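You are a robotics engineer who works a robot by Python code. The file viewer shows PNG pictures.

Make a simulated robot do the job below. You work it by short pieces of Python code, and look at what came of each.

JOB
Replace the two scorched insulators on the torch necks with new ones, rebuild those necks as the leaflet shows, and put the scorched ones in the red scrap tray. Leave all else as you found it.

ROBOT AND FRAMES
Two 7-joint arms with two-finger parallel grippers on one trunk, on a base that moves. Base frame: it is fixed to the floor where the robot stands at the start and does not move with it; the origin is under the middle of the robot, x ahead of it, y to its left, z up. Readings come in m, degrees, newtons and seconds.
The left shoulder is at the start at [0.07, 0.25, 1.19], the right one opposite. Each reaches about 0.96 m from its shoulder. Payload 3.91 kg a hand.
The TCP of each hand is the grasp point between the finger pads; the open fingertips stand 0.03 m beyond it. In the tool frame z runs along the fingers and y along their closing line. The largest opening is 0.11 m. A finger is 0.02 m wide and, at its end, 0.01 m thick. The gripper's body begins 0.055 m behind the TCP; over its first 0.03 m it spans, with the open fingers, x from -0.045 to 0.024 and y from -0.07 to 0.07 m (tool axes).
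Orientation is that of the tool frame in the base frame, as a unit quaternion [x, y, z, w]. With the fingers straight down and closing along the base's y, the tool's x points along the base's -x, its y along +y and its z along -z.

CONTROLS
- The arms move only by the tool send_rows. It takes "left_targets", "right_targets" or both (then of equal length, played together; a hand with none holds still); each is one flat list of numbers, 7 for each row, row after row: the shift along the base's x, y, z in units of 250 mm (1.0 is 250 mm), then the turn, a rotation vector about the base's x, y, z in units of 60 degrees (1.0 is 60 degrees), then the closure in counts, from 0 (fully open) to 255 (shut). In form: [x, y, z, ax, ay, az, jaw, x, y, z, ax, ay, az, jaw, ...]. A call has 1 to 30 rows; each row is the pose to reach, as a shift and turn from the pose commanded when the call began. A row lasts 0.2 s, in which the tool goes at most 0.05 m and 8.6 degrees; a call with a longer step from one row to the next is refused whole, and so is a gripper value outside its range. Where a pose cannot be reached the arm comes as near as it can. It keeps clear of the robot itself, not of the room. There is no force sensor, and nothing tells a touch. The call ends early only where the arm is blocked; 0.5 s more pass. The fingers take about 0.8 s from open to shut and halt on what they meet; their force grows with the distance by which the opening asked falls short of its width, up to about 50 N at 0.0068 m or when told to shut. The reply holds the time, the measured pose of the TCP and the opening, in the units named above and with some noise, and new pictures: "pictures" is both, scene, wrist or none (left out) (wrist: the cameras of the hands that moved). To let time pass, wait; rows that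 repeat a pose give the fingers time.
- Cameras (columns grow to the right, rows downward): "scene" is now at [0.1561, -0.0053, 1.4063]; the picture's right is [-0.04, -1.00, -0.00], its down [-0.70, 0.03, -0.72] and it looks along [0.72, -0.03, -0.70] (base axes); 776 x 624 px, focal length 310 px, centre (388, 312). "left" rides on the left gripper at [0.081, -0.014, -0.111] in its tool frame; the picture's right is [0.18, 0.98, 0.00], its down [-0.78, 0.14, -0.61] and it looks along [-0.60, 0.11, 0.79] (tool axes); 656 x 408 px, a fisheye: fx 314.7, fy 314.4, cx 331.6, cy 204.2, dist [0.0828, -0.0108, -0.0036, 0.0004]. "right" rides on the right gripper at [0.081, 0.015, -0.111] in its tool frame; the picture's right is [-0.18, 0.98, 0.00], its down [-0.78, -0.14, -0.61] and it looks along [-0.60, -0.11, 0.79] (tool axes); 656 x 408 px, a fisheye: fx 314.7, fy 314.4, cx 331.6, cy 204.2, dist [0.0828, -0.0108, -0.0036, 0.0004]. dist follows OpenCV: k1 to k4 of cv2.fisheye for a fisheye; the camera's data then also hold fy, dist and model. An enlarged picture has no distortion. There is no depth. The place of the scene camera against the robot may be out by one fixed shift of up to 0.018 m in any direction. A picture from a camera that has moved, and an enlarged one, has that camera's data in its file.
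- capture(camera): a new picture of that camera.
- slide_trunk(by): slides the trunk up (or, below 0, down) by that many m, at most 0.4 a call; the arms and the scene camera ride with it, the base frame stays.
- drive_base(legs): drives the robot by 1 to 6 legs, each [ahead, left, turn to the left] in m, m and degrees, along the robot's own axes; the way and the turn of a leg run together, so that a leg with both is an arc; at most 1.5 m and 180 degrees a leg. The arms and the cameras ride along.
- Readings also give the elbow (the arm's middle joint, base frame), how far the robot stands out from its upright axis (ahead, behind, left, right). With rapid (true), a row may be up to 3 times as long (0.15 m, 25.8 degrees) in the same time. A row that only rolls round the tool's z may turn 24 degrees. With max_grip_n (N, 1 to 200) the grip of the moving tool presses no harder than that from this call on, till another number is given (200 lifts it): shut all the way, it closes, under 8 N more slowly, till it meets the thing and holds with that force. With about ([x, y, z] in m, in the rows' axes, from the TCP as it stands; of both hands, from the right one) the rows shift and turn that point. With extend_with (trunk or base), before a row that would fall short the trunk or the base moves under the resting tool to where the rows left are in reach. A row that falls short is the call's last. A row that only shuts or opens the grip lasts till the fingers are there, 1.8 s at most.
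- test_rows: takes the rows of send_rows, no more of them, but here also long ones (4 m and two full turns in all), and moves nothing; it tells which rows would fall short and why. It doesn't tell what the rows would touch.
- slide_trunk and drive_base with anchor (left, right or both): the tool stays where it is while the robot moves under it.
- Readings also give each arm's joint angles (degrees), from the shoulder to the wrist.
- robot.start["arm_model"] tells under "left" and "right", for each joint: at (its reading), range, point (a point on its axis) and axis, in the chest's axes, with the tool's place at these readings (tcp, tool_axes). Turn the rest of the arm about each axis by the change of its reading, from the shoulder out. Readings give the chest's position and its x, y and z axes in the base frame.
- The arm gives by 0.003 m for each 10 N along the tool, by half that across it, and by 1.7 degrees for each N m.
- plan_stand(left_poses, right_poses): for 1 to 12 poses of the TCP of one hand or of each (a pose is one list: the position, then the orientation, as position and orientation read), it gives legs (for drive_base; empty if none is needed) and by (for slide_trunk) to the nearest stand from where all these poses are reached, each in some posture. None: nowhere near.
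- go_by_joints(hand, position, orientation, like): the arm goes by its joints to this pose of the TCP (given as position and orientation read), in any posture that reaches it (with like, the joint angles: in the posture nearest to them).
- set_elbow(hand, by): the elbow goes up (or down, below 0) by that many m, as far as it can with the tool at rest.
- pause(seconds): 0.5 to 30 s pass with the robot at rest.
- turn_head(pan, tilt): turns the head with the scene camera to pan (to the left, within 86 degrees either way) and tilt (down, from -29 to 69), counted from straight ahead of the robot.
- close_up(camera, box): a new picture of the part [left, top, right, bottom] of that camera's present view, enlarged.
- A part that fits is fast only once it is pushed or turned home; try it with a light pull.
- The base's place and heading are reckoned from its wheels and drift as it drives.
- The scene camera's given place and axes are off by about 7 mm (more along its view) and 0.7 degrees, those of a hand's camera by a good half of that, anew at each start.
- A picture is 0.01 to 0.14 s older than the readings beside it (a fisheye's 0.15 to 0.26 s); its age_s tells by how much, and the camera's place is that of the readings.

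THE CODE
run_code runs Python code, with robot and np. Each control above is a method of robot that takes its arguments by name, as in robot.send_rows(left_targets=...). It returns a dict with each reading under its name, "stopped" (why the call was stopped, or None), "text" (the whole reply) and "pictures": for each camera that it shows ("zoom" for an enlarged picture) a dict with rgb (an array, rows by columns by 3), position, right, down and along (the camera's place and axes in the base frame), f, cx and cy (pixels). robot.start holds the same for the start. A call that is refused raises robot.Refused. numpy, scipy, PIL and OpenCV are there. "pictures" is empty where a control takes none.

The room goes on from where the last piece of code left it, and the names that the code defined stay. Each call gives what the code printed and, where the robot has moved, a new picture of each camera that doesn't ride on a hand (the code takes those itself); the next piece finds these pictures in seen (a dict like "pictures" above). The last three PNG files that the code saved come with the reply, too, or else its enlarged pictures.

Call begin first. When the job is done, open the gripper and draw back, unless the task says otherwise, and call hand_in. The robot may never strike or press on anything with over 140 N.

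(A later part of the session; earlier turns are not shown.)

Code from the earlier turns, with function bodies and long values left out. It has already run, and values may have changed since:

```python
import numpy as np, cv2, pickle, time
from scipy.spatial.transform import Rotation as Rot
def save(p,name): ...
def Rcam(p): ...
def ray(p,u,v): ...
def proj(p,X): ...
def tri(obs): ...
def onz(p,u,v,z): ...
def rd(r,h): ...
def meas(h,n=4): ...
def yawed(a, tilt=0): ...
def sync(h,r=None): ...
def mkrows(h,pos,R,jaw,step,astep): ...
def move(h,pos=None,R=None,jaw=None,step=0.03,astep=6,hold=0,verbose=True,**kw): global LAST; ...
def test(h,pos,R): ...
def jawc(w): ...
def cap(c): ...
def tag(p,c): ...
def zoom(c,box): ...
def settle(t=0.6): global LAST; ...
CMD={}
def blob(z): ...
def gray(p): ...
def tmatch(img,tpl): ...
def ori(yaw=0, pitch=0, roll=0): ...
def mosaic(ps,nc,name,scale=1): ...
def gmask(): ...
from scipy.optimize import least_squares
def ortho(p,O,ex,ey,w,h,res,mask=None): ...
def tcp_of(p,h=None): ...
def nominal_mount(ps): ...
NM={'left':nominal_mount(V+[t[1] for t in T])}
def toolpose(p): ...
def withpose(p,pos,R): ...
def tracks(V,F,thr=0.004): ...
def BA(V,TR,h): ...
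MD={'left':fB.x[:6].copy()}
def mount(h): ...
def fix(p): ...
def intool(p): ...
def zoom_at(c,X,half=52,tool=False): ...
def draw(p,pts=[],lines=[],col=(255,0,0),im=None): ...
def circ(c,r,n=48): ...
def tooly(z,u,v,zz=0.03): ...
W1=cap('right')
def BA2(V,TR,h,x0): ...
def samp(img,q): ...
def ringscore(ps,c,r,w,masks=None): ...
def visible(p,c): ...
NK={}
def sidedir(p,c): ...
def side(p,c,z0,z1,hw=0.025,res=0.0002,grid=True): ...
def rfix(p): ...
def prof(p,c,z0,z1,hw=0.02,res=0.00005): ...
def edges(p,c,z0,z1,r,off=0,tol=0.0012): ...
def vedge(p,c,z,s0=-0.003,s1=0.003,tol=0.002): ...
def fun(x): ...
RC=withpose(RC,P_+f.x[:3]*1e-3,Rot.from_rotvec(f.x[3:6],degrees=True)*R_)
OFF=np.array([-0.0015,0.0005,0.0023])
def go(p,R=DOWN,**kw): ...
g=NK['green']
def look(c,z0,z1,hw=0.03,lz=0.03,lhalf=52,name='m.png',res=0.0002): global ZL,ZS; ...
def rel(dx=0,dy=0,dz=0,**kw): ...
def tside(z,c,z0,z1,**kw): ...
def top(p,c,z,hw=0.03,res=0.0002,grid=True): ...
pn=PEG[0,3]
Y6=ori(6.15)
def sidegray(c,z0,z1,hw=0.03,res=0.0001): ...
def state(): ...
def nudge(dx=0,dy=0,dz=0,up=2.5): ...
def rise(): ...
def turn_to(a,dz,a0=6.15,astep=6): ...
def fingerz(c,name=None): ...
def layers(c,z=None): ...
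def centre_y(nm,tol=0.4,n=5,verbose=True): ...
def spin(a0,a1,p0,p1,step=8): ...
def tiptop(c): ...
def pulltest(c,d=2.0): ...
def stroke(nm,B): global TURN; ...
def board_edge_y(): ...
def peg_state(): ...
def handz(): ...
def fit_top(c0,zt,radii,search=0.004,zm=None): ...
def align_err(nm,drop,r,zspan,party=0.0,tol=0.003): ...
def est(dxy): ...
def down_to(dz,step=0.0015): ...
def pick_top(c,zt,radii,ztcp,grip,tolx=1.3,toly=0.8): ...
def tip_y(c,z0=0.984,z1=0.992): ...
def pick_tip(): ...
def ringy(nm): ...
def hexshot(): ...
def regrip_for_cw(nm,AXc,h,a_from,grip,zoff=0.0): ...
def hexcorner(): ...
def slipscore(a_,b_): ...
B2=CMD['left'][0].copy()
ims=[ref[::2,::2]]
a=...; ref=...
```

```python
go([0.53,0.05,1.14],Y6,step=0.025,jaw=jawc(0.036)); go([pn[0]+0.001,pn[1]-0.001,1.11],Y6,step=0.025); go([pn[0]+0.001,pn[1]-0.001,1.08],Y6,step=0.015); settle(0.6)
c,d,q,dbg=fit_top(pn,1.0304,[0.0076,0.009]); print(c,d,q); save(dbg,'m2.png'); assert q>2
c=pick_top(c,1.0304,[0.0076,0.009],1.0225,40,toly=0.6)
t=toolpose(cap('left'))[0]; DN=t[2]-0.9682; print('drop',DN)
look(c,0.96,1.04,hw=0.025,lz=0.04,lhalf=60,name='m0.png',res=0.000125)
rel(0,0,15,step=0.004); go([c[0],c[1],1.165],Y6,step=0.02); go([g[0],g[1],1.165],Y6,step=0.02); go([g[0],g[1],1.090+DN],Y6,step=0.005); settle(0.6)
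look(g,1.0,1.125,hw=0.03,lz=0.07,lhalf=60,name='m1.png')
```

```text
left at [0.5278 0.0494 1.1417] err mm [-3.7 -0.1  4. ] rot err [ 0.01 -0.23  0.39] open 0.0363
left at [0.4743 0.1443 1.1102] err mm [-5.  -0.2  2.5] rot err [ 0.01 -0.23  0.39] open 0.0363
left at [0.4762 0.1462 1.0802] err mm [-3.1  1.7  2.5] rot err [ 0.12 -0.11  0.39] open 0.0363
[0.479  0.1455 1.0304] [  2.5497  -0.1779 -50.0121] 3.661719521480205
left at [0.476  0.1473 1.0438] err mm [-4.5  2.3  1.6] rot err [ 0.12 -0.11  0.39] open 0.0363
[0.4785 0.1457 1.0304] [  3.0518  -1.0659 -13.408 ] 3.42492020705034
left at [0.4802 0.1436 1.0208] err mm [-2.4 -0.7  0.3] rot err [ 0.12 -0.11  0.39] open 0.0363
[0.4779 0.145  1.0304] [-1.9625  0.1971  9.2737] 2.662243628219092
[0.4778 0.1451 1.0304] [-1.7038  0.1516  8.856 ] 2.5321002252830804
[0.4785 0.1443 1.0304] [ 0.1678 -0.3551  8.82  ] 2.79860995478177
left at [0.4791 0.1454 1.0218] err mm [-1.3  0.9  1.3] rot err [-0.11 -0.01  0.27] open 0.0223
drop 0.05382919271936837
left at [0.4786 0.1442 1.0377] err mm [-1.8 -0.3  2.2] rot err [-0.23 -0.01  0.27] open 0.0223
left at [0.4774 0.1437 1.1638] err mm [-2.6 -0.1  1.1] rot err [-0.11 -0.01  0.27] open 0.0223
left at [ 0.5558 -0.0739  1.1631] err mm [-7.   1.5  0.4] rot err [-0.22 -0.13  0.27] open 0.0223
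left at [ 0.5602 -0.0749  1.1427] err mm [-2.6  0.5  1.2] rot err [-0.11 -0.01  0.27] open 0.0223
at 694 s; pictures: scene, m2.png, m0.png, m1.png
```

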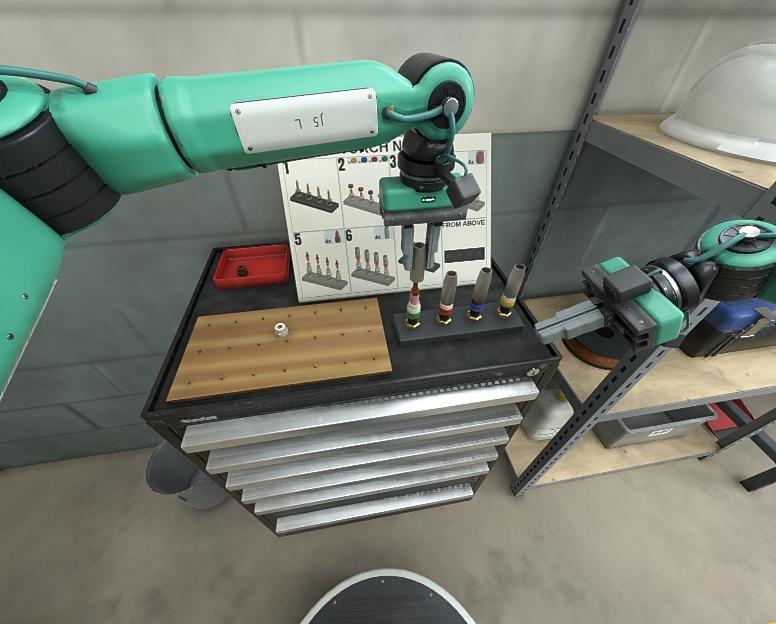

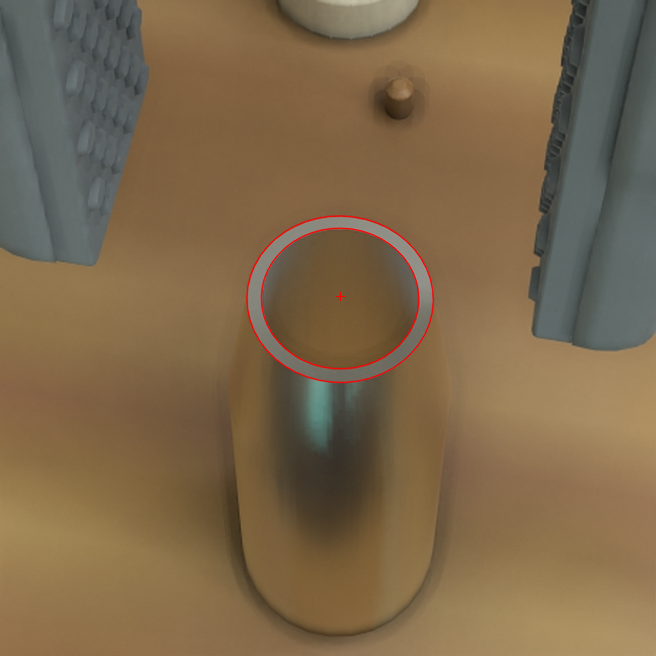

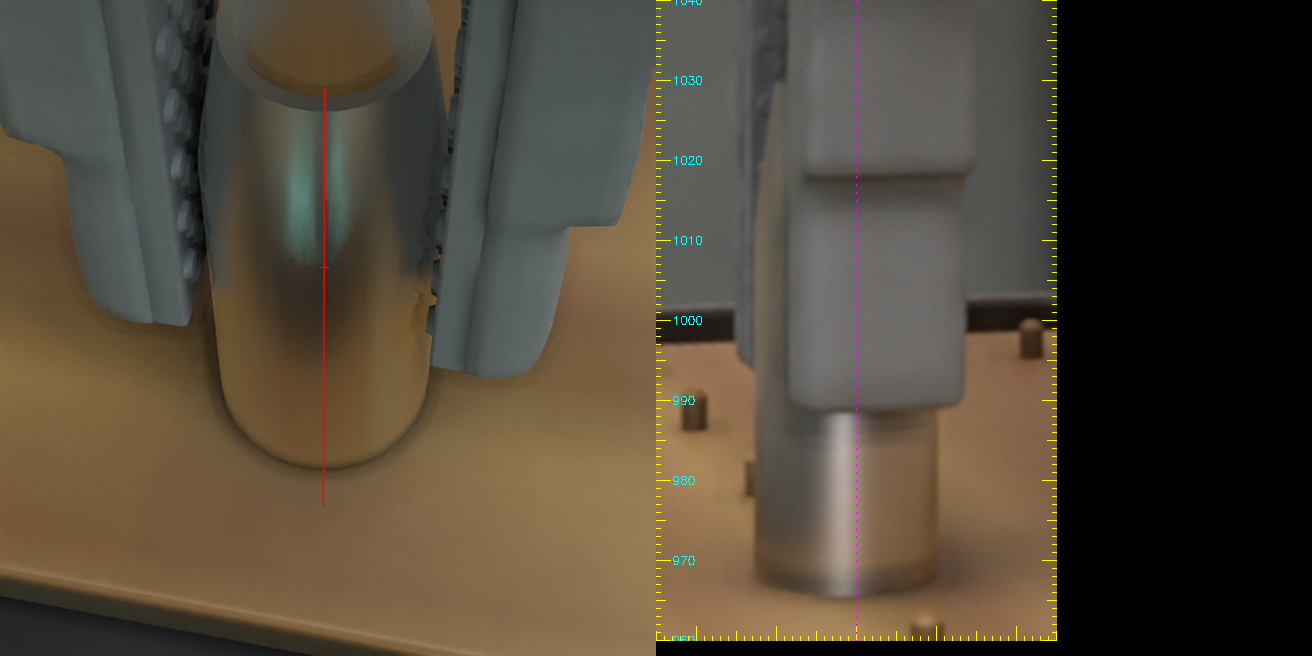

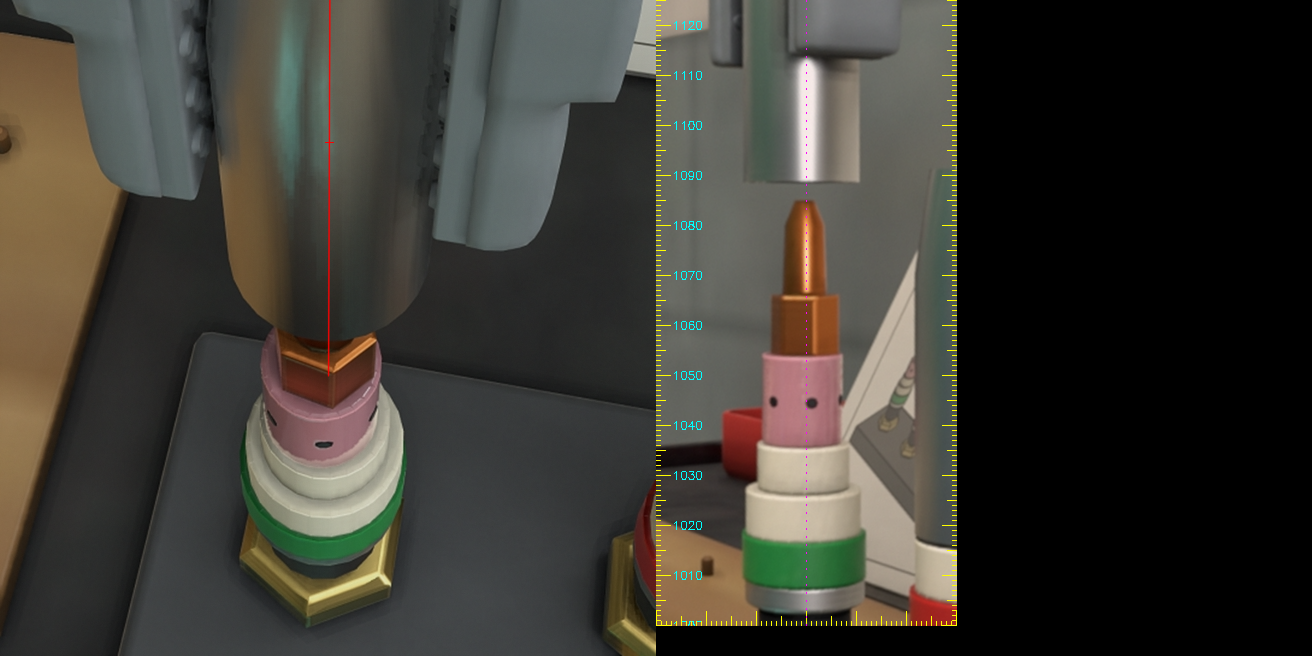

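```python
DN=toolpose(ZL)[0][2]-1.0888; print(DN)
def tryal(*a,**k):
    try:
        dxy,zb=align_err(*a,**k); est(dxy); return dxy,zb
    except AssertionError as e:
        print('  skip',e); return None,None
EST=[]; tryal('green',DN,0.0115,(0.002,0.012),0.25)
if not EST: est([0.5,0])
for dz in (15,14,12,5,3):
    down_to(dz,step=0.003); settle(0.5); dxy,zb=tryal('green',DN,0.0115,(0.002,0.012),0.25)
look(g,1.0,1.08,hw=0.025,lz=0.06,lhalf=52,name='m1.png',res=0.000125); print(np.array(EST))
```

```text
0.05335739287893149
  s 0.65 (w 23.3, ref w 18.6) ytool 0.83 -> dxy [1.14 0.96] bottom 1088.8
left at [ 0.5608 -0.0734  1.1277] err mm [-3.1  1.   1.2] rot err [-0.11 -0.01  0.27] open 0.0223
  s 0.10 (w 23.1, ref w 18.5) ytool -1.04 -> dxy [-0.37 -1.08] bottom 1074.9
left at [ 0.561  -0.0743  1.1139] err mm [-2.7  0.7  1.4] rot err [-0.23 -0.01  0.27] open 0.0223
  s -0.45 (w 23.2, ref w 18.6) ytool 0.16 -> dxy [-0.44  0.11] bottom 1060.7
left at [ 0.5609 -0.0741  1.1025] err mm [-2.7  0.8  2. ] rot err [-0.11 -0.12  0.27] open 0.0223
  s 0.50 (w 23.2, ref w 18.5) ytool -0.11 -> dxy [ 0.53 -0.05] bottom 1049.7
left at [ 0.5624 -0.0754  1.0991] err mm [-1.3 -0.5  3.6] rot err [-0.13  0.22  0.39] open 0.0223
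  s -0.63 (w 23.1, ref w 18.6) ytool 0.00 -> dxy [-0.72 -0.08] bottom 1045.7
left at [ 0.5624 -0.0741  1.097 ] err mm [-1.2  0.9  4.5] rot err [-0.22 -0.13  0.27] open 0.0223
  s -0.85 (w 23.1, ref w 18.5) ytool 0.05 -> dxy [-0.96 -0.06] bottom 1043.4
[[ 0.5639 -0.0744]
 [ 0.5635 -0.0755]
 [ 0.5633 -0.0749]
 [ 0.5641 -0.075 ]
 [ 0.563  -0.075 ]
 [ 0.5626 -0.075 ]]
at 702 s; pictures: scene, m1.png
```

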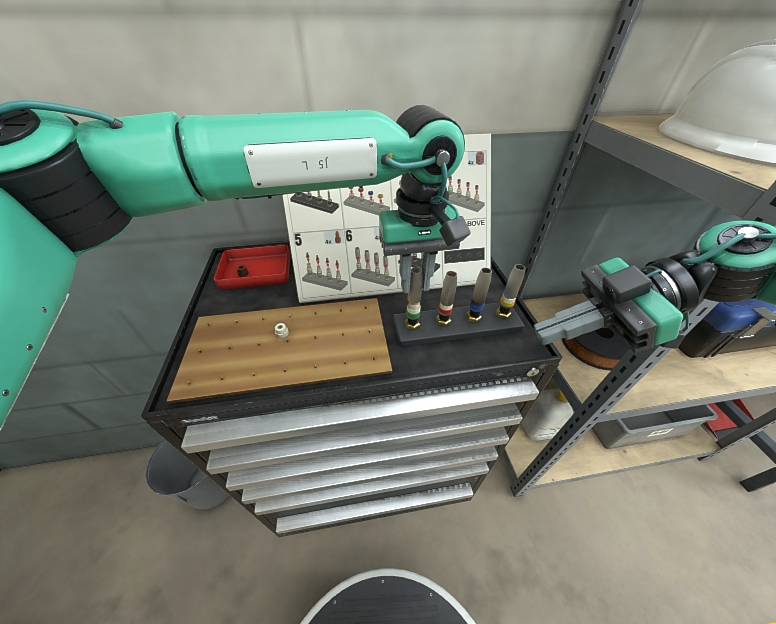

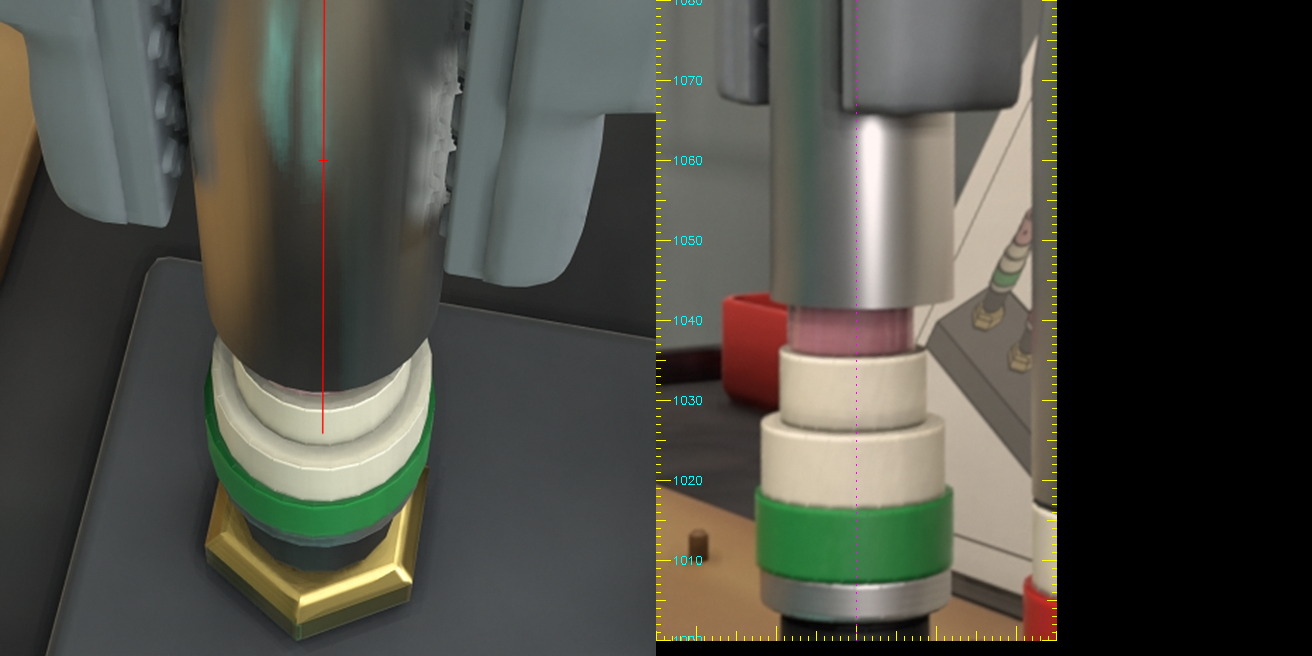

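```python
EST=[np.array([0.5628,-0.0751])]*2
down_to(4.3); settle(0.5)
for i in range(5):
    dxy,zb=align_err('green',DN,0.0115,(0.002,0.012),0.25); dxy=dxy+[-0.25,0]; est(dxy)
    if np.linalg.norm(dxy)<0.55: break
    nudge(*((np.mean(EST[-6:],0)-CMD['left'][0][:2])*1000),0,up=2)
down_to(4,step=0.001); settle(0.5)
look(g,1.0,1.08,hw=0.025,lz=0.06,lhalf=52,name='m1.png',res=0.000125); print(toolpose(ZL)[0][2]-DN)
```

```text
left at [ 0.5626 -0.0742  1.0954] err mm [-0.2  0.9  7.2] rot err [-0.33 -0.25  0.27] open 0.0223
  s -0.68 (w 23.0, ref w 18.5) ytool 0.02 -> dxy [-0.77 -0.07] bottom 1041.7
  s -0.53 (w 23.1, ref w 18.6) ytool 0.05 -> dxy [-0.58 -0.01] bottom 1041.5
  s -0.55 (w 23.1, ref w 18.5) ytool -0.01 -> dxy [-0.64 -0.08] bottom 1041.9
  s -0.43 (w 23.2, ref w 18.5) ytool 0.14 -> dxy [-0.43  0.09] bottom 1041.2
  s -0.43 (w 23.2, ref w 18.5) ytool 0.07 -> dxy [-0.46  0.02] bottom 1040.8
left at [ 0.5596 -0.0735  1.089 ] err mm [-2.1  1.6  4.8] rot err [-0.34 -0.02  0.16] open 0.0223
1.0352598418452281
at 712 s; pictures: scene, m1.png
```

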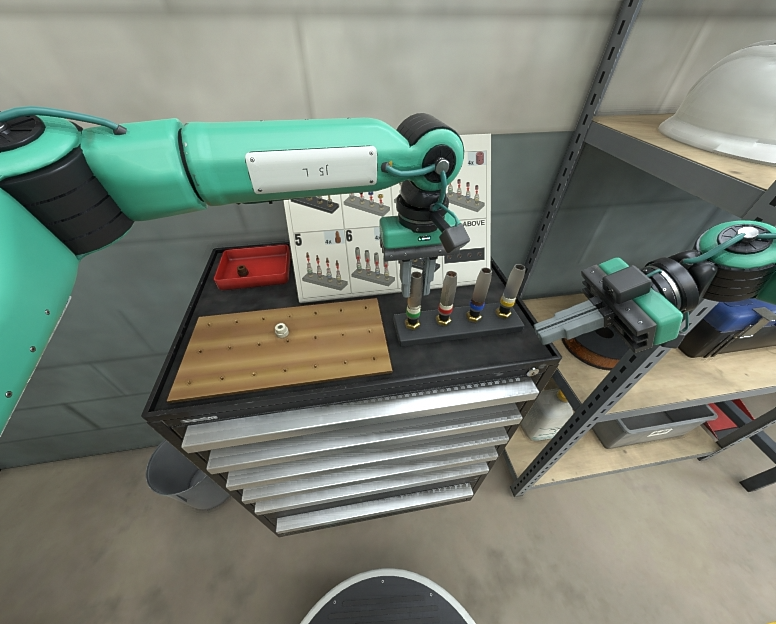

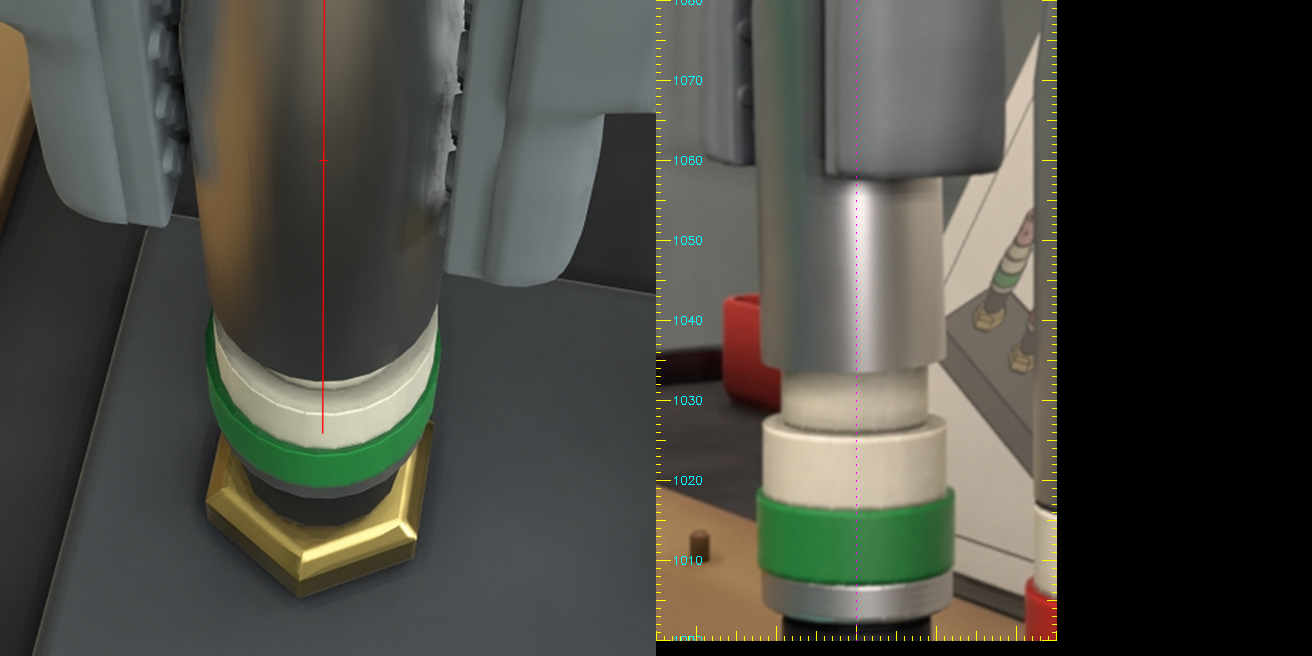

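```python
EST=[np.array([0.5633,-0.0750])]
down_to(0.0); settle(0.5)
down_to(4,step=0.001); settle(0.5)
look(g,1.0,1.08,hw=0.025,lz=0.06,lhalf=52,name='m0.png',res=0.000125); print(toolpose(ZL)[0][2]-DN)
down_to(3.5,step=0.001); settle(0.5)
look(g,1.0,1.08,hw=0.025,lz=0.06,lhalf=52,name='m1.png',res=0.000125); print(toolpose(ZL)[0][2]-DN)
```

```text
left at [ 0.5599 -0.0735  1.0886] err mm [-3.4  1.5  4.4] rot err [-0.36  0.21  0.27] open 0.0223
left at [ 0.5613 -0.0745  1.086 ] err mm [-2.   0.5  5.8] rot err [-0.35  0.1   0.27] open 0.0223
1.0326222146770574
left at [ 0.5612 -0.075   1.0817] err mm [-2.1  0.   5. ] rot err [-0.34 -0.02  0.27] open 0.0223
1.0288234256311104
at 716 s; pictures: scene, m0.png, m1.png
```

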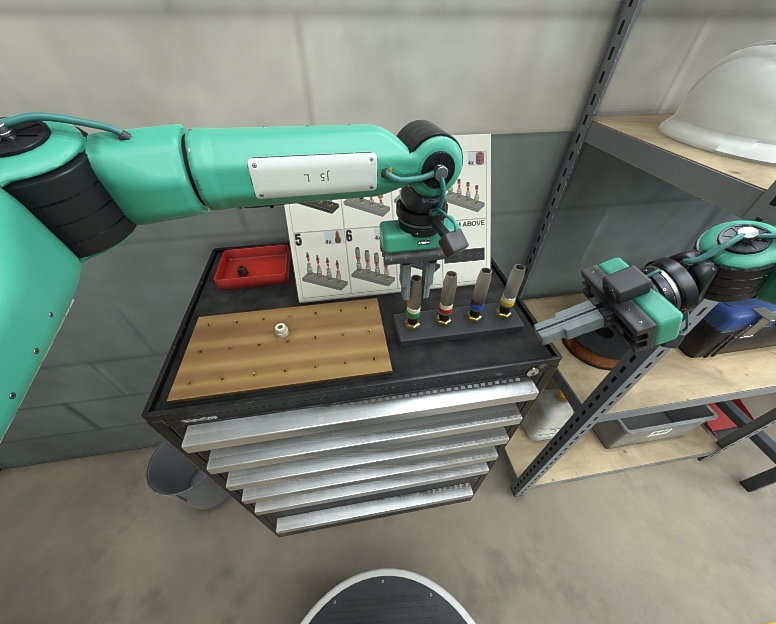

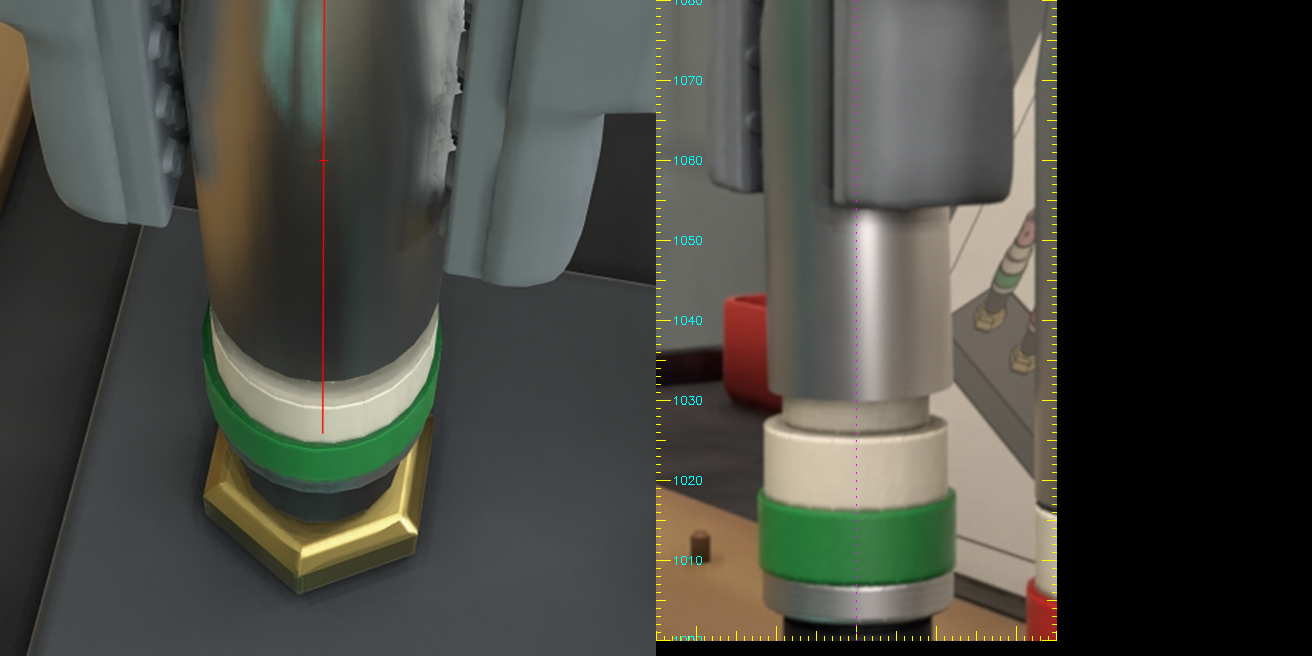

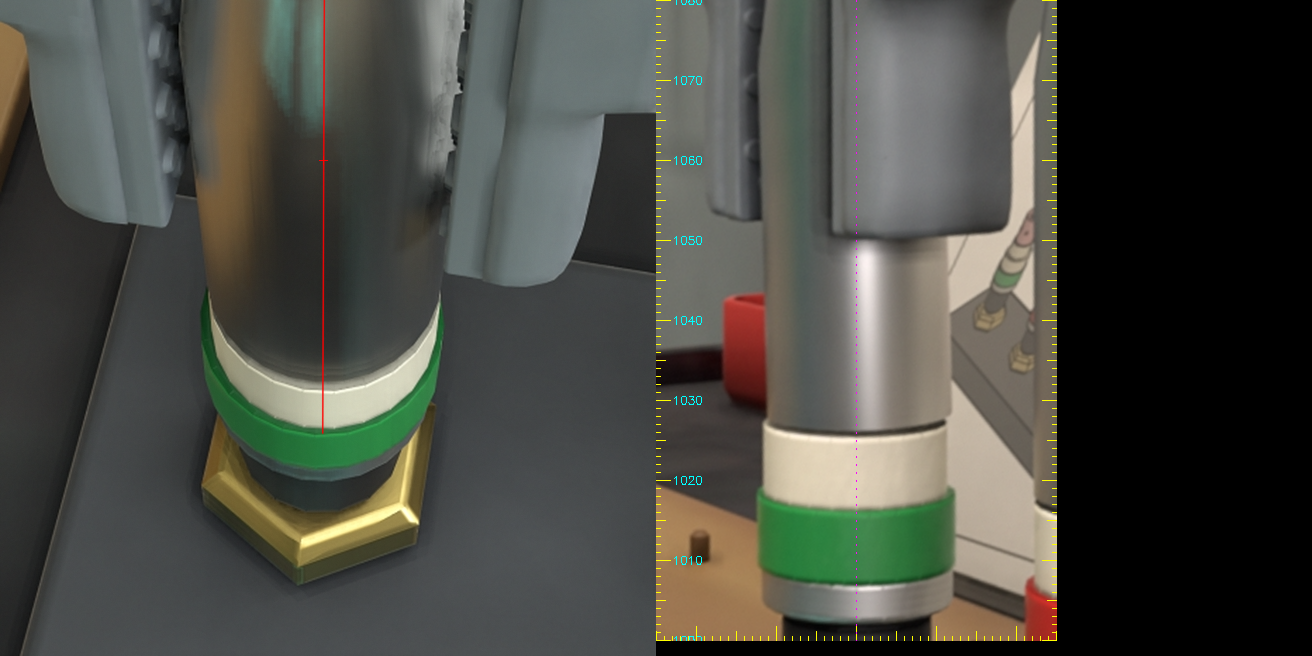

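```python
rel(-0.4,0,-2,step=0.001); settle(0.5); rel(0,0,4.5,step=0.0015); 
move('left',jaw=jawc(0.034),hold=4); settle(0.5); PN=CMD['left'][0].copy(); rel(0,0,50,step=0.008); settle(0.6)
def neckcheck(names):
    ims=[]
    for n in names:
        c=NK[n]; half=dict(green=56,red=66,blue=80,yellow=100)[n]; p=rfix(zoom_at('right',[c[0],c[1],1.045],half=half))
        k=edges(p,c,0.994,1.001,0.0092).mean(); lo=edges(p,c,1.031,1.038,0.0115,tol=0.0015); hi=edges(p,c,1.062,1.070,0.0115,tol=0.0015); fl=edges(p,c,1.0205,1.025,0.0114)
        top_=vedge(p,c,1.0905,-0.004,0.004); rb=vedge(p,c,1.0072-(0 if n=='green' else 0.0007),-0.002,0.002,0.0015)
        print(n,'top',round(top_*1000,2),'ring bot',round(rb*1000,2),'offset flange %.2f low %.2f high %.2f'%((fl.mean()-k)*1000,(lo.mean()-k)*1000,(hi.mean()-k)*1000),'w',np.round(np.r_[np.diff(lo),np.diff(hi)]*1000,1))
        ims.append(side(p,c,0.995,1.10,hw=0.02,res=0.00015))
    return ims
mosaic(neckcheck(NK),4,'m.png')
save(zoom_at('left',[g[0],g[1],1.07])['rgb'][::-1,::-1],'z0.png')
```

```text
left at [ 0.56   -0.0747  1.0814] err mm [-2.9  0.3  6.7] rot err [-0.35  0.1   0.27] open 0.0223
left at [ 0.56   -0.0747  1.0814] err mm [-2.9  0.3  2.2] rot err [-0.24  0.1   0.27] open 0.0223
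left at [ 0.5624 -0.0754  1.0813] err mm [-0.5 -0.4  2.1] rot err [-0.11 -0.12  0.04] open 0.0342
left at [ 0.5608 -0.0753  1.1319] err mm [-2.1 -0.3  2.7] rot err [-0.22 -0.13  0.04] open 0.0342
green top 1089.85 ring bot 1007.1 offset flange -0.23 low 0.20 high -0.50 w [23.2 23.2]
red top 1090.6 ring bot 1006.7 offset flange 0.05 low 0.12 high 0.07 w [23.1 22.9]
blue top 1090.5 ring bot 1006.3 offset flange 0.02 low -0.05 high -0.05 w [23.  22.8]
yellow top 1090.5 ring bot 1005.65 offset flange -0.03 low -0.05 high -0.10 w [22.8 22.8]
at 723 s; pictures: scene, m.png, z0.png
```

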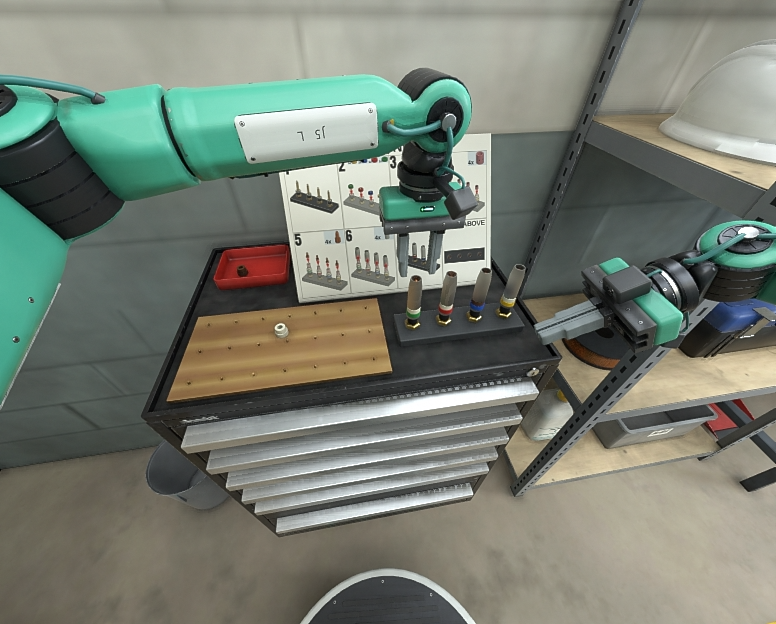

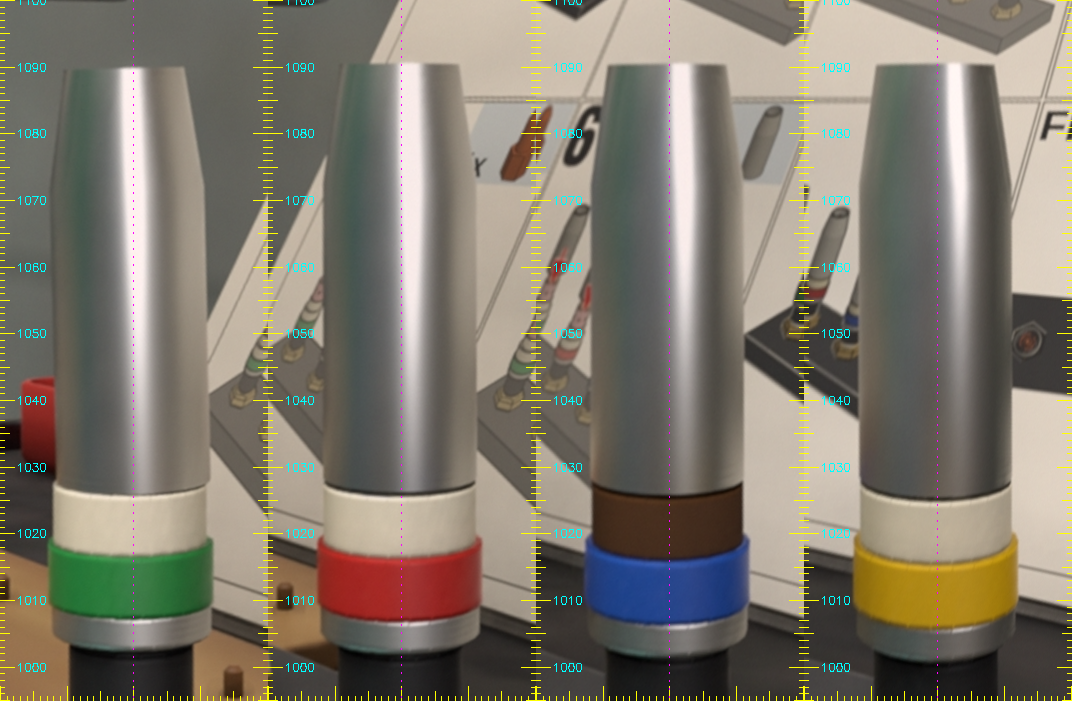

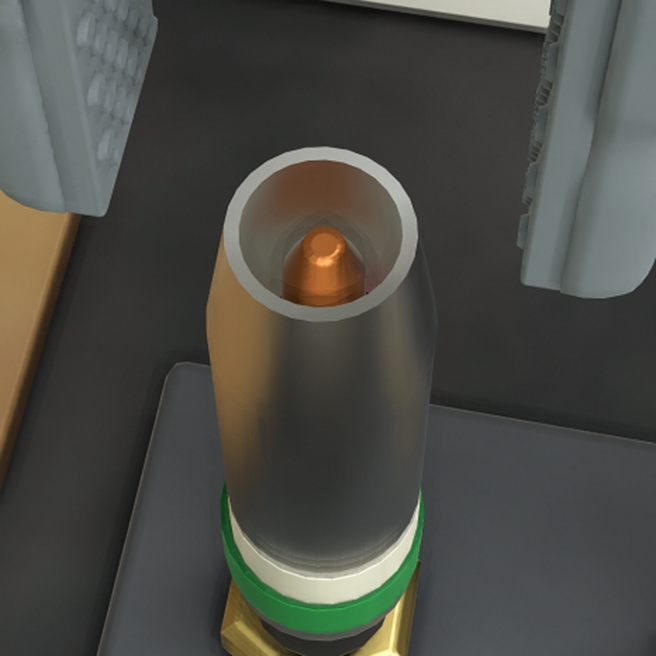

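```python
move('left',np.r_[0.5628,-0.0750,PN[2]+0.001],Y6,step=0.008); settle(0.5); centre_y('green',tol=0.35)
move('left',jaw=255,hold=4,max_grip_n=40); settle(0.5)
P0=CMD['left'][0].copy()
Rt=Rot.from_rotvec([0,1.5,0],degrees=True)*Y6
move('left',P0+[0.0016,0,0.0],Rt,step=0.0005,astep=0.5); settle(0.5)
move('left',P0+[0.0016,0,0.0018],Rt,step=0.001); settle(0.5); zA=toolpose(cap('left'))[0]
ims=[fingerz(g)]
move('left',P0+[0.0016,0,-0.003],Rt,step=0.001); settle(0.5); ims.append(fingerz(g))
move('left',P0+[0.0016,0,0.0],Rt,step=0.0015)
move('left',jaw=jawc(0.034),hold=4); settle(0.5); move('left',P0+[0.001,0,0.05],Y6,step=0.008); settle(0.6)
mosaic(ims+neckcheck(['green','red']),4,'m.png')
save(zoom_at('left',[g[0],g[1],1.07])['rgb'][::-1,::-1],'z0.png')
```

```text
left at [ 0.5612 -0.0736  1.0807] err mm [-1.6  1.4  0.5] rot err [-0.11 -0.12  0.04] open 0.0342
dy -0.49 w 25.0 [ 0.5605 -0.0739  1.0816]
dy -1.39 w 24.85 [ 0.5614 -0.0731  1.0818]
dy 0.85 w 24.95 [ 0.5611 -0.0747  1.0815]
dy 0.39 w 25.3 [ 0.561  -0.0751  1.0817]
dy 0.21 w 24.9 [ 0.5613 -0.0751  1.0809]
left at [ 0.5615 -0.0755  1.0808] err mm [-1.3 -0.1  0.6] rot err [ 0.01 -0.11  0.16] open 0.0224
left at [ 0.5613 -0.0747  1.0809] err mm [-3.1  0.7  0.7] rot err [-0.08 -0.01  0.16] open 0.0224
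left at [ 0.5612 -0.0747  1.0809] err mm [-3.2  0.7 -1.1] rot err [-0.07 -0.13  0.16] open 0.0224
left at [ 0.5613 -0.0748  1.081 ] err mm [-3.1  0.6  3.8] rot err [0.03 0.11 0.16] open 0.0224
left at [ 0.5614 -0.0748  1.0809] err mm [-3.   0.6  0.7] rot err [0.03 0.11 0.16] open 0.0224
left at [ 0.563  -0.0743  1.0813] err mm [-1.4  1.1  1.1] rot err [ 0.17 -0.34  0.16] open 0.0345
left at [ 0.5605 -0.0757  1.1309] err mm [-3.3 -0.3  0.7] rot err [ 0.24 -0.22  0.04] open 0.0345
green top 1089.85 ring bot 1007.1 offset flange -0.20 low 0.05 high 0.20 w [23.2 23.1]
red top 1090.55 ring bot 1006.7 offset flange 0.02 low 0.10 high 0.02 w [23.1 22.9]
at 743 s; pictures: scene, m.png, z0.png
```

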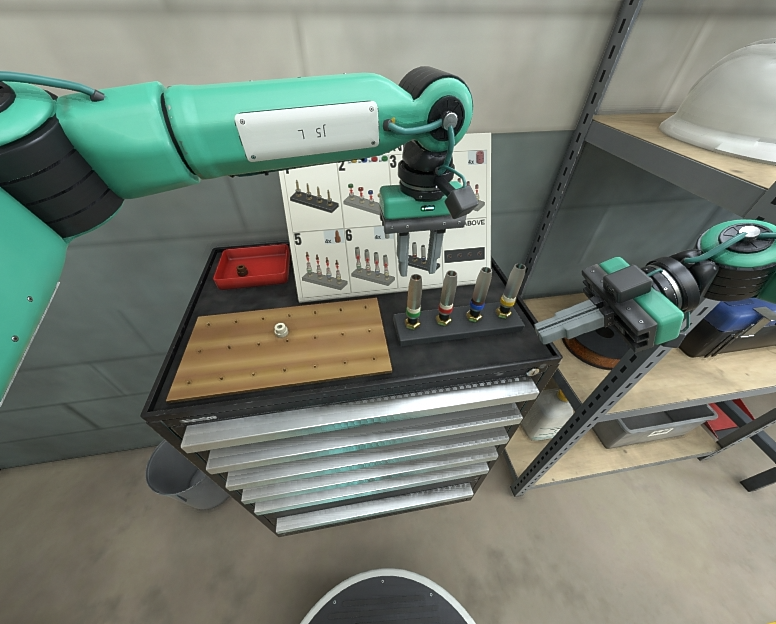

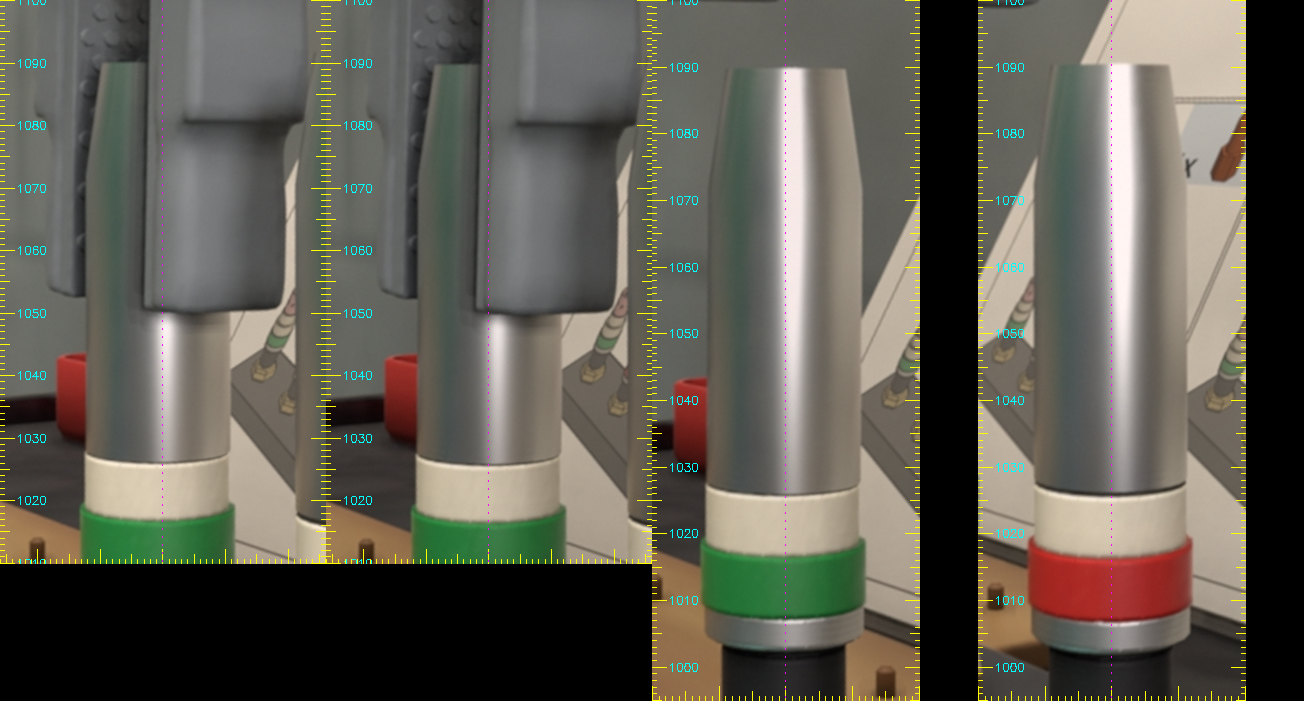

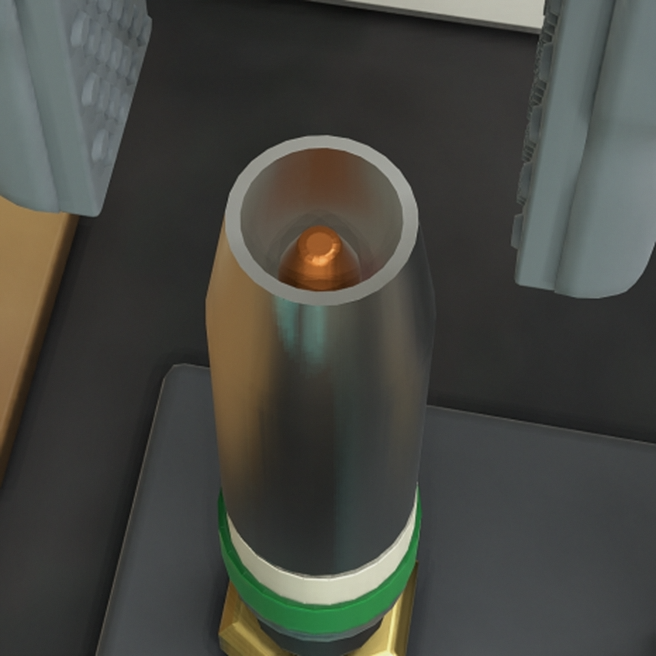

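```python
RC_old=RC; W1f=fix(W1)
# right mount correction from the first registration
t_,Rt_=toolpose(W1); mt,mR,_=NM['right']
MD['right']=np.r_[(Rt_.inv().apply(RC['position']-t_)-mt)*1000,(mR.inv()*Rt_.inv()*Rot.from_matrix(Rcam(RC))).as_rotvec(degrees=True)]; print(MD['right'])
Ro=ori(88,62); camp=np.array([0.402,-0.415,1.085]); Po=camp-Ro.apply(NM['right'][0]); print(Po)
print(test('right',Po,Ro))
move('right',Po,Ro,step=0.015); settle(1.5); print(LAST['right_elbow'],LAST['right_joint angles'])
def register():
    global RC,W1
    W1=cap('right'); RC=fix(W1); Z={}; OB=[]
    for n,half in [('green',52),('red',58),('blue',68),('yellow',82)]:
        Z[n]=zoom_at('right',[*NK[n][:2],1.042],half=half); p=rfix(Z[n]); c=NK[n]; e=sidedir(p,c)
        off=edges(p,c,1.011,1.016,0.0123,0,tol=0.003).mean()
        for (z0,z1,r,k) in [(1.060,1.070,0.0115,'n'),(1.011,1.016,0.0123,'r'),(0.994,1.000,0.0092,'k')]:
            if n=='green' and k=='n': continue
            ed=edges(p,c,z0,z1,r,off); print(n,k,np.round(ed.mean()*1000,2),np.round(np.diff(ed)*1000,2),end=' | ')
            for sg,x in zip((-1,1),ed): OB.append((n,k,sg,proj(p,np.array([c[0],c[1],(z0+z1)/2])+e*x)))
        zt=vedge(p,c,1.0902,off-0.004,off+0.004,tol=0.003); print('top',round(zt*1000,2))
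        if n!='green': OB.append((n,'t',0,proj(p,np.array([c[0],c[1],zt])+e*off)))
    R_=Rot.from_matrix(Rcam(RC)); P_=RC['position'].copy()
    def fun(x):
        res=[]
        for n,k,sg,uv in OB:
            p=withpose(Z[n],P_+x[:3]*1e-3,Rot.from_rotvec(x[3:6],degrees=True)*R_); o,d=ray(p,*uv); c=NK[n]
            dh=d[:2]/np.linalg.norm(d[:2]); v=c[:2]-o[:2]
            if k=='t':
                t=(np.linalg.norm(v)-0.009)/np.linalg.norm(d[:2]); res.append((o[2]+t*d[2]-1.0903)*1e3/0.15)
            else:
                s=-(v@np.array([dh[1],-dh[0]])); res.append((s*1e3-sg*dict(n=11.46,r=12.32,k=9.2)[k])/0.15)
        return np.r_[res,x[:3]/1.5,x[3:6]/0.15]
    f=least_squares(fun,np.zeros(6),loss='soft_l1'); print(f.x,'max res',np.abs(f.fun[:-6]).max()*0.15)
    RC=withpose(RC,P_+f.x[:3]*1e-3,Rot.from_rotvec(f.x[3:6],degrees=True)*R_)
register(); save(W1,'r1.png')
mosaic(neckcheck(NK),4,'m.png')
```

```text
[ 2.5794 -2.0893 -2.235   0.0786  0.2053 -0.0934]
[ 0.4215 -0.2802  1.1045]
every row is in reach
right at [ 0.417  -0.2786  1.106 ] err mm [-4.5  1.6  1.5] rot err [ 0.46 -0.03 -0.  ] open 0.0017
[0.0989, -0.6506, 1.2117] [-23.5, 93.6, 22.6, 125.1, -30.1, 55.3, 107.3]
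green r -1.12 [24.8] | green k -1.05 [18.55] | top 1088.8
red n -0.75 [23.] | red r -0.8 [24.7] | red k -0.9 [18.1] | top 1089.45
blue n -0.75 [22.85] | blue r -0.77 [24.6] | blue k -0.77 [18.1] | top 1089.35
yellow n -0.77 [23.2] | yellow r -0.57 [24.6] | yellow k -0.62 [18.4] | top 1089.25
[-0.0848  0.0463  1.226  -0.039  -0.0172 -0.1627] max res 0.29291644200722367
green top 1089.85 ring bot 1007.15 offset flange -0.23 low 0.02 high 0.17 w [23.3 23.3]
red top 1090.35 ring bot 1006.9 offset flange 0.10 low 0.12 high 0.12 w [23.2 22.9]
blue top 1090.5 ring bot 1006.75 offset flange 0.05 low -0.03 high -0.05 w [23.  22.7]
yellow top 1090.4 ring bot 1006.25 offset flange -0.00 low -0.03 high -0.13 w [22.8 22.9]
at 746 s; pictures: scene, r1.png, m.png
```

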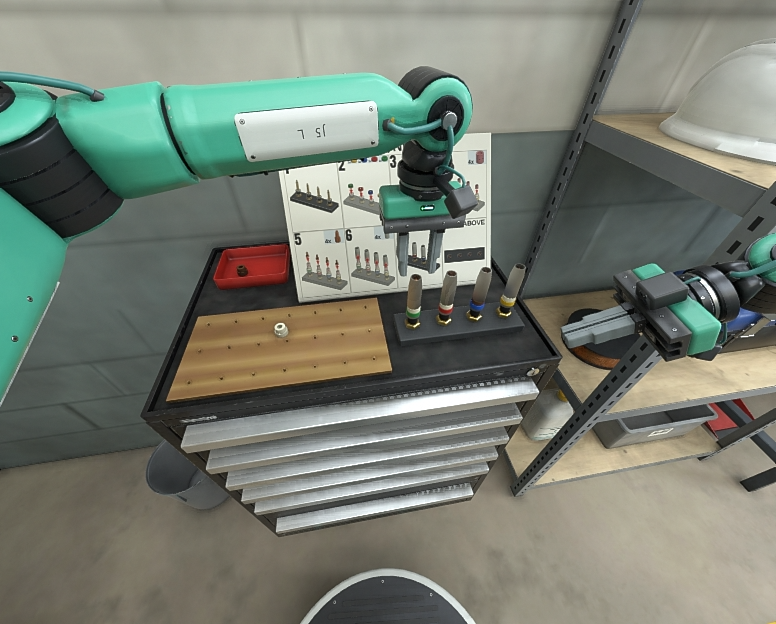

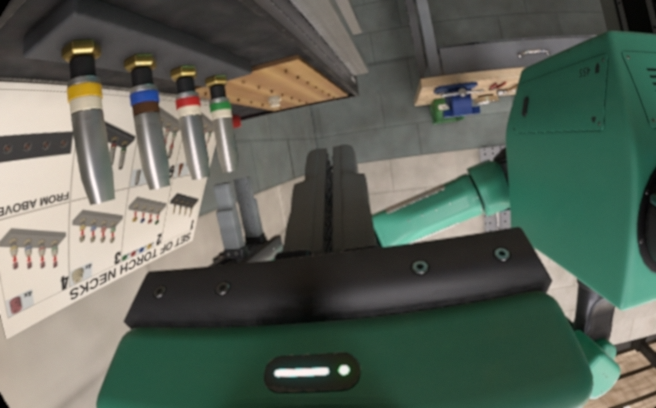

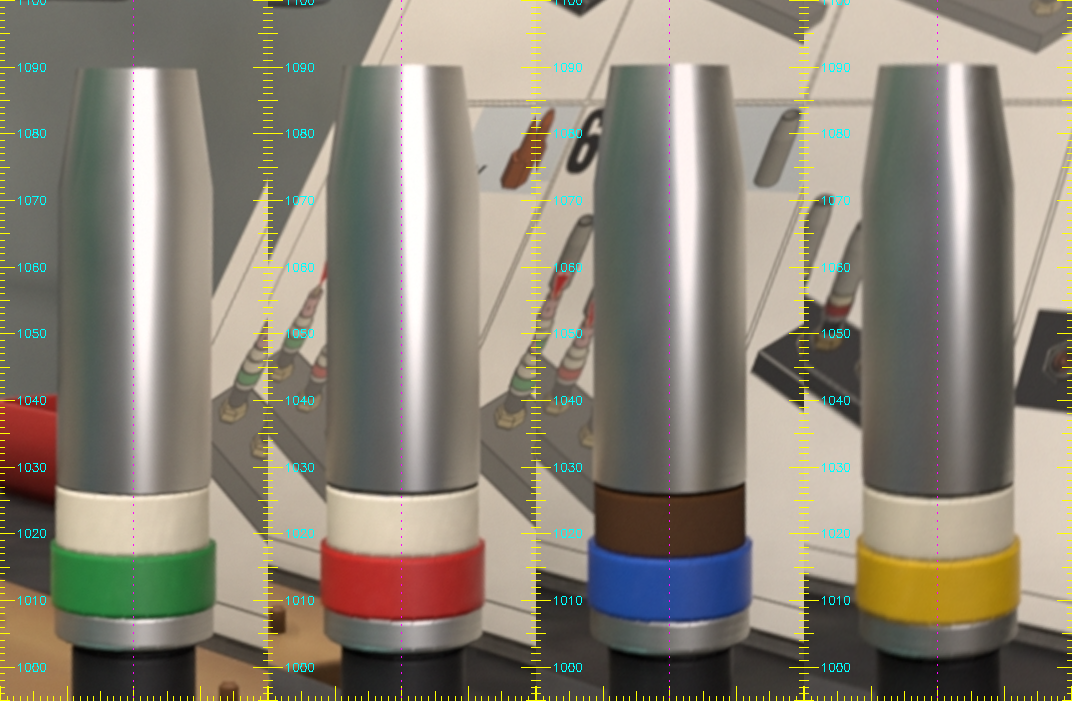

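```python
settle(0.6); print(LAST['time'],LAST['left_position'],LAST['left_opening'],CMD['left'][0],LAST['right_position'])
b=NK['blue']
go([g[0],g[1],1.15],Y6,step=0.015,jaw=jawc(0.034))
print(test('left',np.array([b[0],b[1],1.15])-OFF,Y6))
go([b[0],b[1],1.15],Y6,step=0.02); go([b[0],b[1],1.135],Y6,step=0.008); settle(0.8)
print(LAST['left_joint angles'],LAST['left_elbow'],LAST['chest position'])
c,d,q,dbg=fit_top(b,1.0903,[0.0076,0.009]); print(c,d,q,ringy('blue')[:2])
look(b,1.01,1.135,hw=0.04,lz=0.04,name='m0.png')
```

```text
746.5 [0.5609, -0.0744, 1.1312] 0.0345 [ 0.5638 -0.0754  1.1302] [0.4189, -0.2784, 1.1051]
left at [ 0.5601 -0.0745  1.1478] err mm [-2.7  0.9  0.1] rot err [ 0.24 -0.22  0.04] open 0.0345
every row is in reach
left at [ 0.572  -0.1926  1.1459] err mm [-3.7  2.3 -1.8] rot err [ 0.24 -0.22  0.04] open 0.0345
left at [ 0.5728 -0.1934  1.1323] err mm [-2.9  1.5 -0.4] rot err [ 0.24 -0.22  0.04] open 0.0345
[106.7, -10.4, -92.4, 62.9, -73.2, 92.5, -100.3] [0.4403, 0.1593, 1.3022] [0.0038, -0.0037, 1.1896]
[ 0.5747 -0.1938  1.0903] [  2.123   -0.6208 -42.1391] 4.649335957871283 (np.float64(-1.1406674802275072), np.float64(25.000000000000718))
at 751 s; pictures: scene, m0.png
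```

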